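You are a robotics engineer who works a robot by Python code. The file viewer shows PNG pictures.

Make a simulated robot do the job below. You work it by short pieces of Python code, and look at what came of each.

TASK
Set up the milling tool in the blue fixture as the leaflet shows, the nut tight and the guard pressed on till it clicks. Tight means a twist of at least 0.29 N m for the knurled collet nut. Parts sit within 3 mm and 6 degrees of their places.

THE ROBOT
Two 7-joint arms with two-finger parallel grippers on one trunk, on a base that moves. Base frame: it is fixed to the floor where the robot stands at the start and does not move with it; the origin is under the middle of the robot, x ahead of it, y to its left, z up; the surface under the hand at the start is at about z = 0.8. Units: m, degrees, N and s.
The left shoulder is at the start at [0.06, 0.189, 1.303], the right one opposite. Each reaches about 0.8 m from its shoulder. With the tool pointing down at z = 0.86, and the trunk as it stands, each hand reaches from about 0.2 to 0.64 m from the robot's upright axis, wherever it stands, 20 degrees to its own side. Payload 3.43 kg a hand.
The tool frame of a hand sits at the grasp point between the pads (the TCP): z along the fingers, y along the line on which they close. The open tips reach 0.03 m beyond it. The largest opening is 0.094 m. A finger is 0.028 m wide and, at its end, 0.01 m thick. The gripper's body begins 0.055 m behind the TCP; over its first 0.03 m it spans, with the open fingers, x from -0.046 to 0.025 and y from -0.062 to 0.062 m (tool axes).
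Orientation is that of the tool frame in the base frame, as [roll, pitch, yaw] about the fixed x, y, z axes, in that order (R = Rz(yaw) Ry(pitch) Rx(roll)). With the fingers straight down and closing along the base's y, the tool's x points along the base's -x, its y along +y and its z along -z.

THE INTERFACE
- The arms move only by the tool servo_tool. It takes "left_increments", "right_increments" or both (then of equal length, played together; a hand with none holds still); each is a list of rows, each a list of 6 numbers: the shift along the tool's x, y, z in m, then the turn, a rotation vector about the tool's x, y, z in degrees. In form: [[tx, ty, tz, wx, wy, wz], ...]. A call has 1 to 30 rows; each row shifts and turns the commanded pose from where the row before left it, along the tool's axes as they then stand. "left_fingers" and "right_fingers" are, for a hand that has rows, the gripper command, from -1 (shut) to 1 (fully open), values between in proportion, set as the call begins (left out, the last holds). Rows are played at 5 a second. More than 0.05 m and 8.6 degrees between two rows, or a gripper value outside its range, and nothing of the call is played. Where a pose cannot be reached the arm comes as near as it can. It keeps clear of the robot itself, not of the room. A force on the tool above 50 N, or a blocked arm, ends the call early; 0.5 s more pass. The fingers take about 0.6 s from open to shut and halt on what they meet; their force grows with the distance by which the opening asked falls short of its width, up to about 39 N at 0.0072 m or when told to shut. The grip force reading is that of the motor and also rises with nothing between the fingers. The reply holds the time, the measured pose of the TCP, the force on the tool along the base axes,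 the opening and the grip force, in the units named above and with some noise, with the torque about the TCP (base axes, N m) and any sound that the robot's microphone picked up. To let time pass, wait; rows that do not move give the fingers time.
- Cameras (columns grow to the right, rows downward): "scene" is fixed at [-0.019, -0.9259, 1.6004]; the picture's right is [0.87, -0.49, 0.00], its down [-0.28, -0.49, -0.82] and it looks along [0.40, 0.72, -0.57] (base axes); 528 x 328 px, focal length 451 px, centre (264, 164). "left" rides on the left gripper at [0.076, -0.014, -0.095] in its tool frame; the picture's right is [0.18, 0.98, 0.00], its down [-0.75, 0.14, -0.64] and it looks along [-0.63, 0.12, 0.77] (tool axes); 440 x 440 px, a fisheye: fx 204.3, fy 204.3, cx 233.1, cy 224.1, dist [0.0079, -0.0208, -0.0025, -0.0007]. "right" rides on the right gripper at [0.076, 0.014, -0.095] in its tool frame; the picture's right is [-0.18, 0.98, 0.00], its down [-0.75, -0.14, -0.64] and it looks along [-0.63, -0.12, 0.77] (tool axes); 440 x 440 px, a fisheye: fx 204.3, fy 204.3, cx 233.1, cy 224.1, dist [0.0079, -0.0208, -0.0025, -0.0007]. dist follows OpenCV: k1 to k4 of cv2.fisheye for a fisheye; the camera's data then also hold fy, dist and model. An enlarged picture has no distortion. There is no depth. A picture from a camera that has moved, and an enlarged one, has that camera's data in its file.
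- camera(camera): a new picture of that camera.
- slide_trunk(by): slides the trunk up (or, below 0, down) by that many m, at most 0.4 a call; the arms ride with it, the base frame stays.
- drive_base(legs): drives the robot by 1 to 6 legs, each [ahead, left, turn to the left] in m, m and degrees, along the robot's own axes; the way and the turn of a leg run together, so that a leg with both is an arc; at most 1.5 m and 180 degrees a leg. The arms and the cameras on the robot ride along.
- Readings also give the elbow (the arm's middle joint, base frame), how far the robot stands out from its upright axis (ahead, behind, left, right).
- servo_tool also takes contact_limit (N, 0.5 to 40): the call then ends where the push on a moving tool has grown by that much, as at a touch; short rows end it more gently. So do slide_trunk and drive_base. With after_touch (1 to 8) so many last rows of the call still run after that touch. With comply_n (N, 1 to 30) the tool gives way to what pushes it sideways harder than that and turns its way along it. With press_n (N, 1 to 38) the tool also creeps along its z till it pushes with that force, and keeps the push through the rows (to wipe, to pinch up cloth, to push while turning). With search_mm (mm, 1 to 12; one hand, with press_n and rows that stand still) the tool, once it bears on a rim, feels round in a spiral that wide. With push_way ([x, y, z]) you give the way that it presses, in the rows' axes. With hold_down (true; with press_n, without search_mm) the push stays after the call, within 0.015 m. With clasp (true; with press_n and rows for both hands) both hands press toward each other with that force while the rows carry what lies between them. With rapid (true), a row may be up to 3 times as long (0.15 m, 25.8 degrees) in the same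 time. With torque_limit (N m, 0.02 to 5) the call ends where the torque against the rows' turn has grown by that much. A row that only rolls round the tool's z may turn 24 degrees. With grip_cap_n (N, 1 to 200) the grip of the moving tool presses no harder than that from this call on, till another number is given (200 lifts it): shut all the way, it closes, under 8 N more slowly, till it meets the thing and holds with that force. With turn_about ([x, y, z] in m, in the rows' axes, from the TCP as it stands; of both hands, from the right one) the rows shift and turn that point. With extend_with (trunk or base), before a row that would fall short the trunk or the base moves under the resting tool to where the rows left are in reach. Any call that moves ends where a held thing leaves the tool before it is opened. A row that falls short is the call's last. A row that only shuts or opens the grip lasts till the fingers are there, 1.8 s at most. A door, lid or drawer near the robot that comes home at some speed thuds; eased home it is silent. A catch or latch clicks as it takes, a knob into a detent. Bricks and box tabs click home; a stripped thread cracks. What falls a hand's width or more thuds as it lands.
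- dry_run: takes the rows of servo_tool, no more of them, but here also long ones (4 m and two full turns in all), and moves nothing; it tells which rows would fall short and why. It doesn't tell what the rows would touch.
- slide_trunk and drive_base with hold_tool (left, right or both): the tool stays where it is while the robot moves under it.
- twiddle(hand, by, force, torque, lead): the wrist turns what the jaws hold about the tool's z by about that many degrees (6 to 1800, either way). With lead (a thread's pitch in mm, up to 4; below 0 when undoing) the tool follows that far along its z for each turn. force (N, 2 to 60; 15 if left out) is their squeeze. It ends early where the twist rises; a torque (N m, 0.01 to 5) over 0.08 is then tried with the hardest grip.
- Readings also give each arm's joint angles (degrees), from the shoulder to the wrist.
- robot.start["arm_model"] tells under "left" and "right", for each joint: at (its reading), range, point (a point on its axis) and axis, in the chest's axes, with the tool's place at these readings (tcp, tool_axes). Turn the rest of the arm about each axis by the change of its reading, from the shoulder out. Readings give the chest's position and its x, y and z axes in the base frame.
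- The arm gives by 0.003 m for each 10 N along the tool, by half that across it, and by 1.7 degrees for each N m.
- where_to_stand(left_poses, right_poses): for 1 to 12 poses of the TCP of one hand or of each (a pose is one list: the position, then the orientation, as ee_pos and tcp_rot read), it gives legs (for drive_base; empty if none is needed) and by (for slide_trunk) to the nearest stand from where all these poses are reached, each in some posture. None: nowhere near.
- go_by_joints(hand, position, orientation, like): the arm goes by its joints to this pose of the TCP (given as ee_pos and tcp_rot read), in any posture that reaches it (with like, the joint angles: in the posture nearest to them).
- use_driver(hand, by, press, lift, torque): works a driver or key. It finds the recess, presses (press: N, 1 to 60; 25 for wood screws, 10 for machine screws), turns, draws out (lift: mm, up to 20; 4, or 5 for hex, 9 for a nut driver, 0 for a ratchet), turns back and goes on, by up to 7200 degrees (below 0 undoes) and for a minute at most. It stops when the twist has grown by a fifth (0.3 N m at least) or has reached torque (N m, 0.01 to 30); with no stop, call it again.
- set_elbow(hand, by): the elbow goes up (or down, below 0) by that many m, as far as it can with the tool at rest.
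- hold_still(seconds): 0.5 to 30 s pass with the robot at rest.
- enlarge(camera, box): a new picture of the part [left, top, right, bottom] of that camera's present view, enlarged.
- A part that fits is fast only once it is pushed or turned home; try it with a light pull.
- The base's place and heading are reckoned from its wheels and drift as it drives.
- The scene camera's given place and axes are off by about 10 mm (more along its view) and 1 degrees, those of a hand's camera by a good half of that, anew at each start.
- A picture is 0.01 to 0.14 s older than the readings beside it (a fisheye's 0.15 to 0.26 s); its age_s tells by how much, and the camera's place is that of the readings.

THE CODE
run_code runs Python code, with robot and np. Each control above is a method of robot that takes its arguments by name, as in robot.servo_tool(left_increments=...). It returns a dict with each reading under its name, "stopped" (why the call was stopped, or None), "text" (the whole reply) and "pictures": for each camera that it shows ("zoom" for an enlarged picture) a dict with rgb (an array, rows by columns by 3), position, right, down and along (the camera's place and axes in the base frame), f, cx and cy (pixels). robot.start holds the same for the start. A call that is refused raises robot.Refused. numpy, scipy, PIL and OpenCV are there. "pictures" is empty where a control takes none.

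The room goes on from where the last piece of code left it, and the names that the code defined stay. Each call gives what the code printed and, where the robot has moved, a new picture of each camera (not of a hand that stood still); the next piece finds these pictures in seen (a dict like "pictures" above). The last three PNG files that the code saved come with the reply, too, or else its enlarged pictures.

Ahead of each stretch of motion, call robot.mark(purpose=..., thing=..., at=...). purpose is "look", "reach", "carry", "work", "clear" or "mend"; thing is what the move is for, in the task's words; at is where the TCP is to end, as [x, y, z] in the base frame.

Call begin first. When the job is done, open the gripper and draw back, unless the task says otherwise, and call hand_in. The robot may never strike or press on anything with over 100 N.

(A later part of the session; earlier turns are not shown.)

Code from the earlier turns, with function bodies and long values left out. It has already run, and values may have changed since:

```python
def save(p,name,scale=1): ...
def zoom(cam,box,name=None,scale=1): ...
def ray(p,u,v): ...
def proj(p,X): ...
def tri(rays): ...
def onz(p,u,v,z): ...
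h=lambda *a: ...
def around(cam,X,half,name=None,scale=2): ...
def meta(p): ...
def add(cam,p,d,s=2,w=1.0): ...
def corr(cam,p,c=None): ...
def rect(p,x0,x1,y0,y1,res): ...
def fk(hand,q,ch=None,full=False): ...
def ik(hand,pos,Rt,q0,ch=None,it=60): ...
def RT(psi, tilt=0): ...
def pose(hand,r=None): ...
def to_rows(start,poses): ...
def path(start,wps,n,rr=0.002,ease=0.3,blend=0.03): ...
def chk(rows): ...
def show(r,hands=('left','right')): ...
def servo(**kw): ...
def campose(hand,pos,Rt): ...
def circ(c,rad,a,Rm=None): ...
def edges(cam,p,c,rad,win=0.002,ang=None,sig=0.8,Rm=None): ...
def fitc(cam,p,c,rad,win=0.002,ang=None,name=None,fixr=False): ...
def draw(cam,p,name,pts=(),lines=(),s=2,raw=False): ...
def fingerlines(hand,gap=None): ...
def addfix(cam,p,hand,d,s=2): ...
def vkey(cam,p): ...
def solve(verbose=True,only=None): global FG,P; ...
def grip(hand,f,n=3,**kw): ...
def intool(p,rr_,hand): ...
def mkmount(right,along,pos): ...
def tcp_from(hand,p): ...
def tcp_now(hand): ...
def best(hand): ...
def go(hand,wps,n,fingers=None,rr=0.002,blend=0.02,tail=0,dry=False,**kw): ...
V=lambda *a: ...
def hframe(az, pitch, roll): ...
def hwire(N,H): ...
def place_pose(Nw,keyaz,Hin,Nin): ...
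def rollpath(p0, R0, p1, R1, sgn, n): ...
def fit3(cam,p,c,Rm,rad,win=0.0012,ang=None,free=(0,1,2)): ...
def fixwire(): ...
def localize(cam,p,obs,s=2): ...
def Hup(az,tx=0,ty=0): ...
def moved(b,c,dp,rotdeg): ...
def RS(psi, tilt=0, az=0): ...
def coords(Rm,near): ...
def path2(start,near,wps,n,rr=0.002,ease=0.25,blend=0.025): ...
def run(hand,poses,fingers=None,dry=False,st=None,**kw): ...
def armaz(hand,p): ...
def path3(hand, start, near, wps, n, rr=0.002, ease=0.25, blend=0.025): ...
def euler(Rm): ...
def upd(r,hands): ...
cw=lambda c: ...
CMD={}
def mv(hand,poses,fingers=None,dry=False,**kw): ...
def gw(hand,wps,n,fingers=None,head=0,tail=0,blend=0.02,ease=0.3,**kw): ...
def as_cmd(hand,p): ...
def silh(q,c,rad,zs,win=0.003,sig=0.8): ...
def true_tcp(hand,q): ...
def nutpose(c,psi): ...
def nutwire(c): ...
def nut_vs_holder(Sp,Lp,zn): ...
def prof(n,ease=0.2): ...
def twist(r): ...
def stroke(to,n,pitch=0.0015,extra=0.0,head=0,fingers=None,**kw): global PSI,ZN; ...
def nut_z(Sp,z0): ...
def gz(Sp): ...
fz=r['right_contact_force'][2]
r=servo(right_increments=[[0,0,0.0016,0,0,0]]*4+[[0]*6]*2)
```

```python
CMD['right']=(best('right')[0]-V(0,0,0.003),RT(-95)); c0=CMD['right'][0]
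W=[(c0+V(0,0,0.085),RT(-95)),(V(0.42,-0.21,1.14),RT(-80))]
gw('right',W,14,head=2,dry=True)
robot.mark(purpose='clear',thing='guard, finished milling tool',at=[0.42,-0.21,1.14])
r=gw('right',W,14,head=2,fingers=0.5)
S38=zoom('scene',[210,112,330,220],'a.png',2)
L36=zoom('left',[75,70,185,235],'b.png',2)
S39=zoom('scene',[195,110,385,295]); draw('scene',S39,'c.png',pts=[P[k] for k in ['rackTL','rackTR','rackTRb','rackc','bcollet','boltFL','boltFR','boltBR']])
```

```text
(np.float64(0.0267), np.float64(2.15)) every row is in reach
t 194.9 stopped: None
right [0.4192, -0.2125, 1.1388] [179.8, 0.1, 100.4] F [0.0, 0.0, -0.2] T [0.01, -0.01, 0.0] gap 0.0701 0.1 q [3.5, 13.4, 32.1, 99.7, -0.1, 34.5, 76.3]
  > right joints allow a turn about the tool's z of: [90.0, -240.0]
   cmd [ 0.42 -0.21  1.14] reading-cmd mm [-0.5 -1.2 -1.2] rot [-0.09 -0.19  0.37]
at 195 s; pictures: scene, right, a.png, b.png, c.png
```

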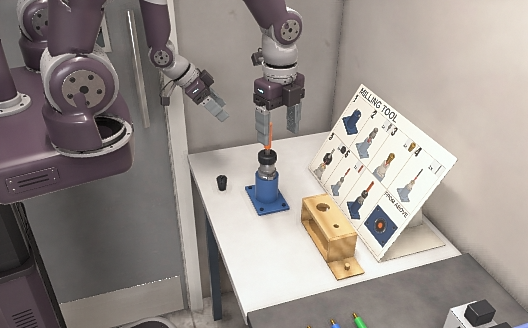

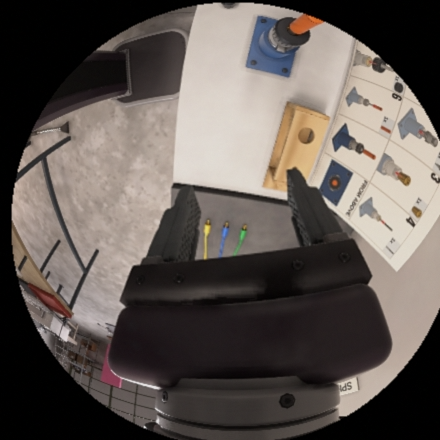

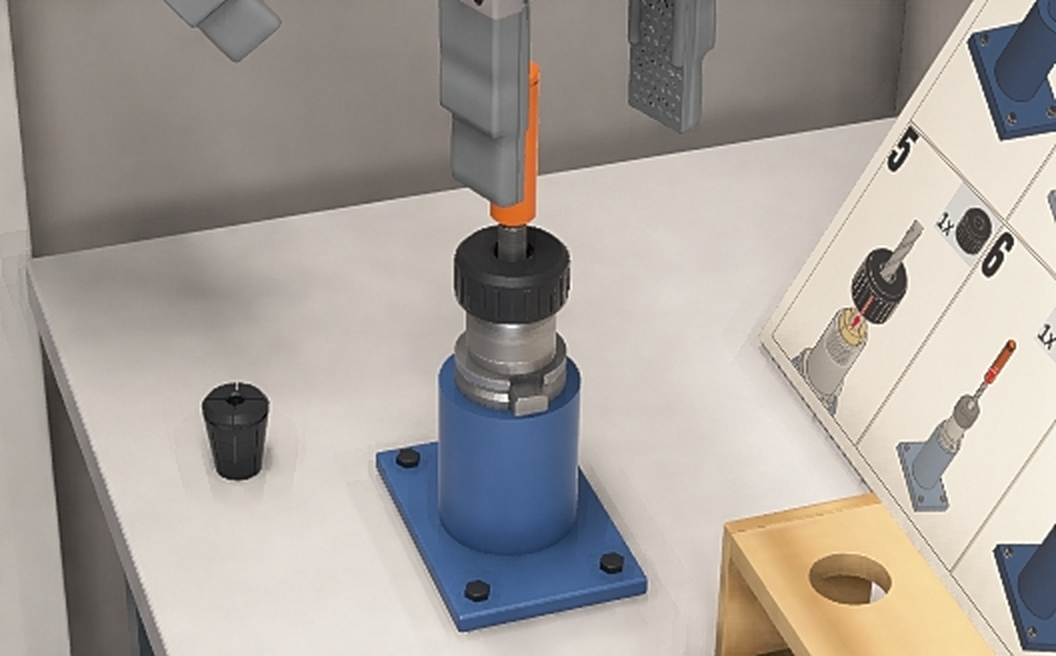

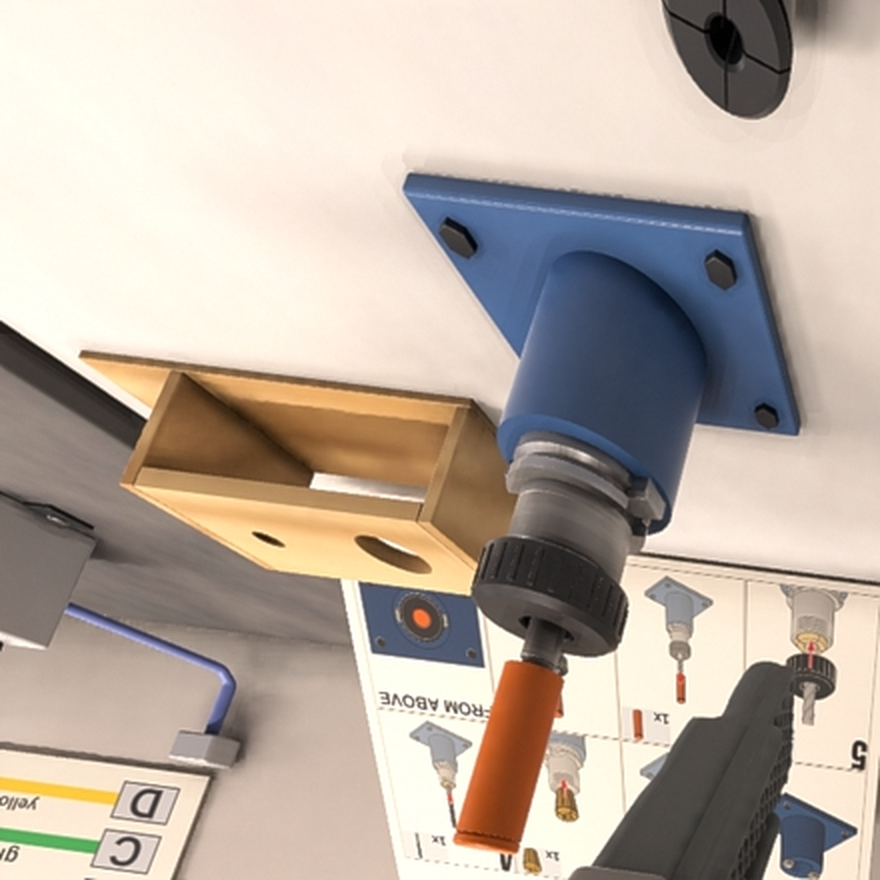

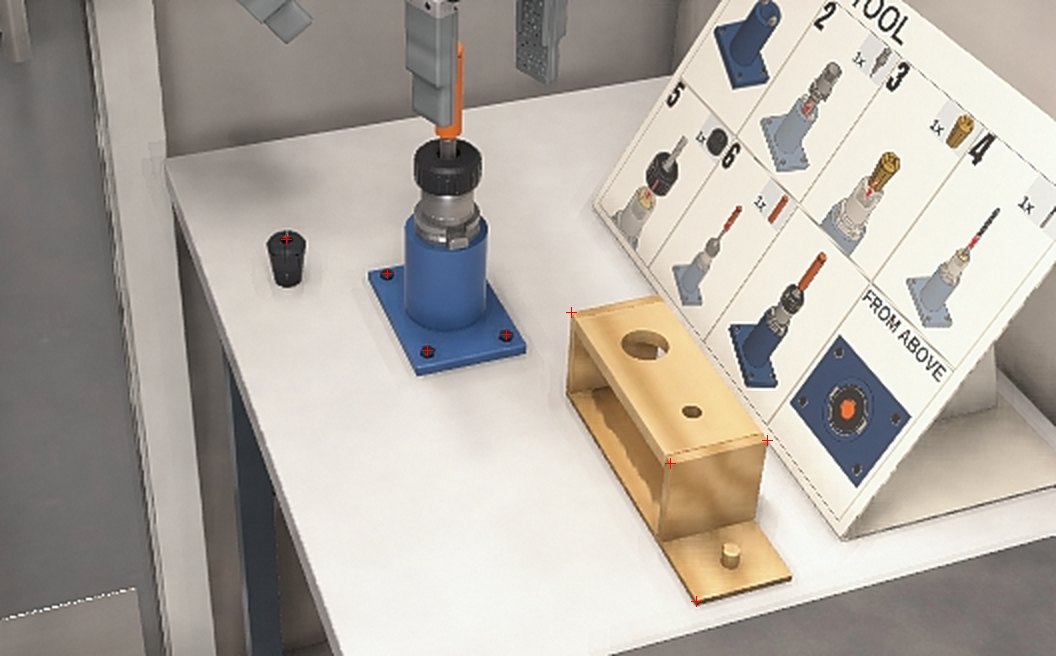

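Request:
hand_in()

```text
Handed in.
```

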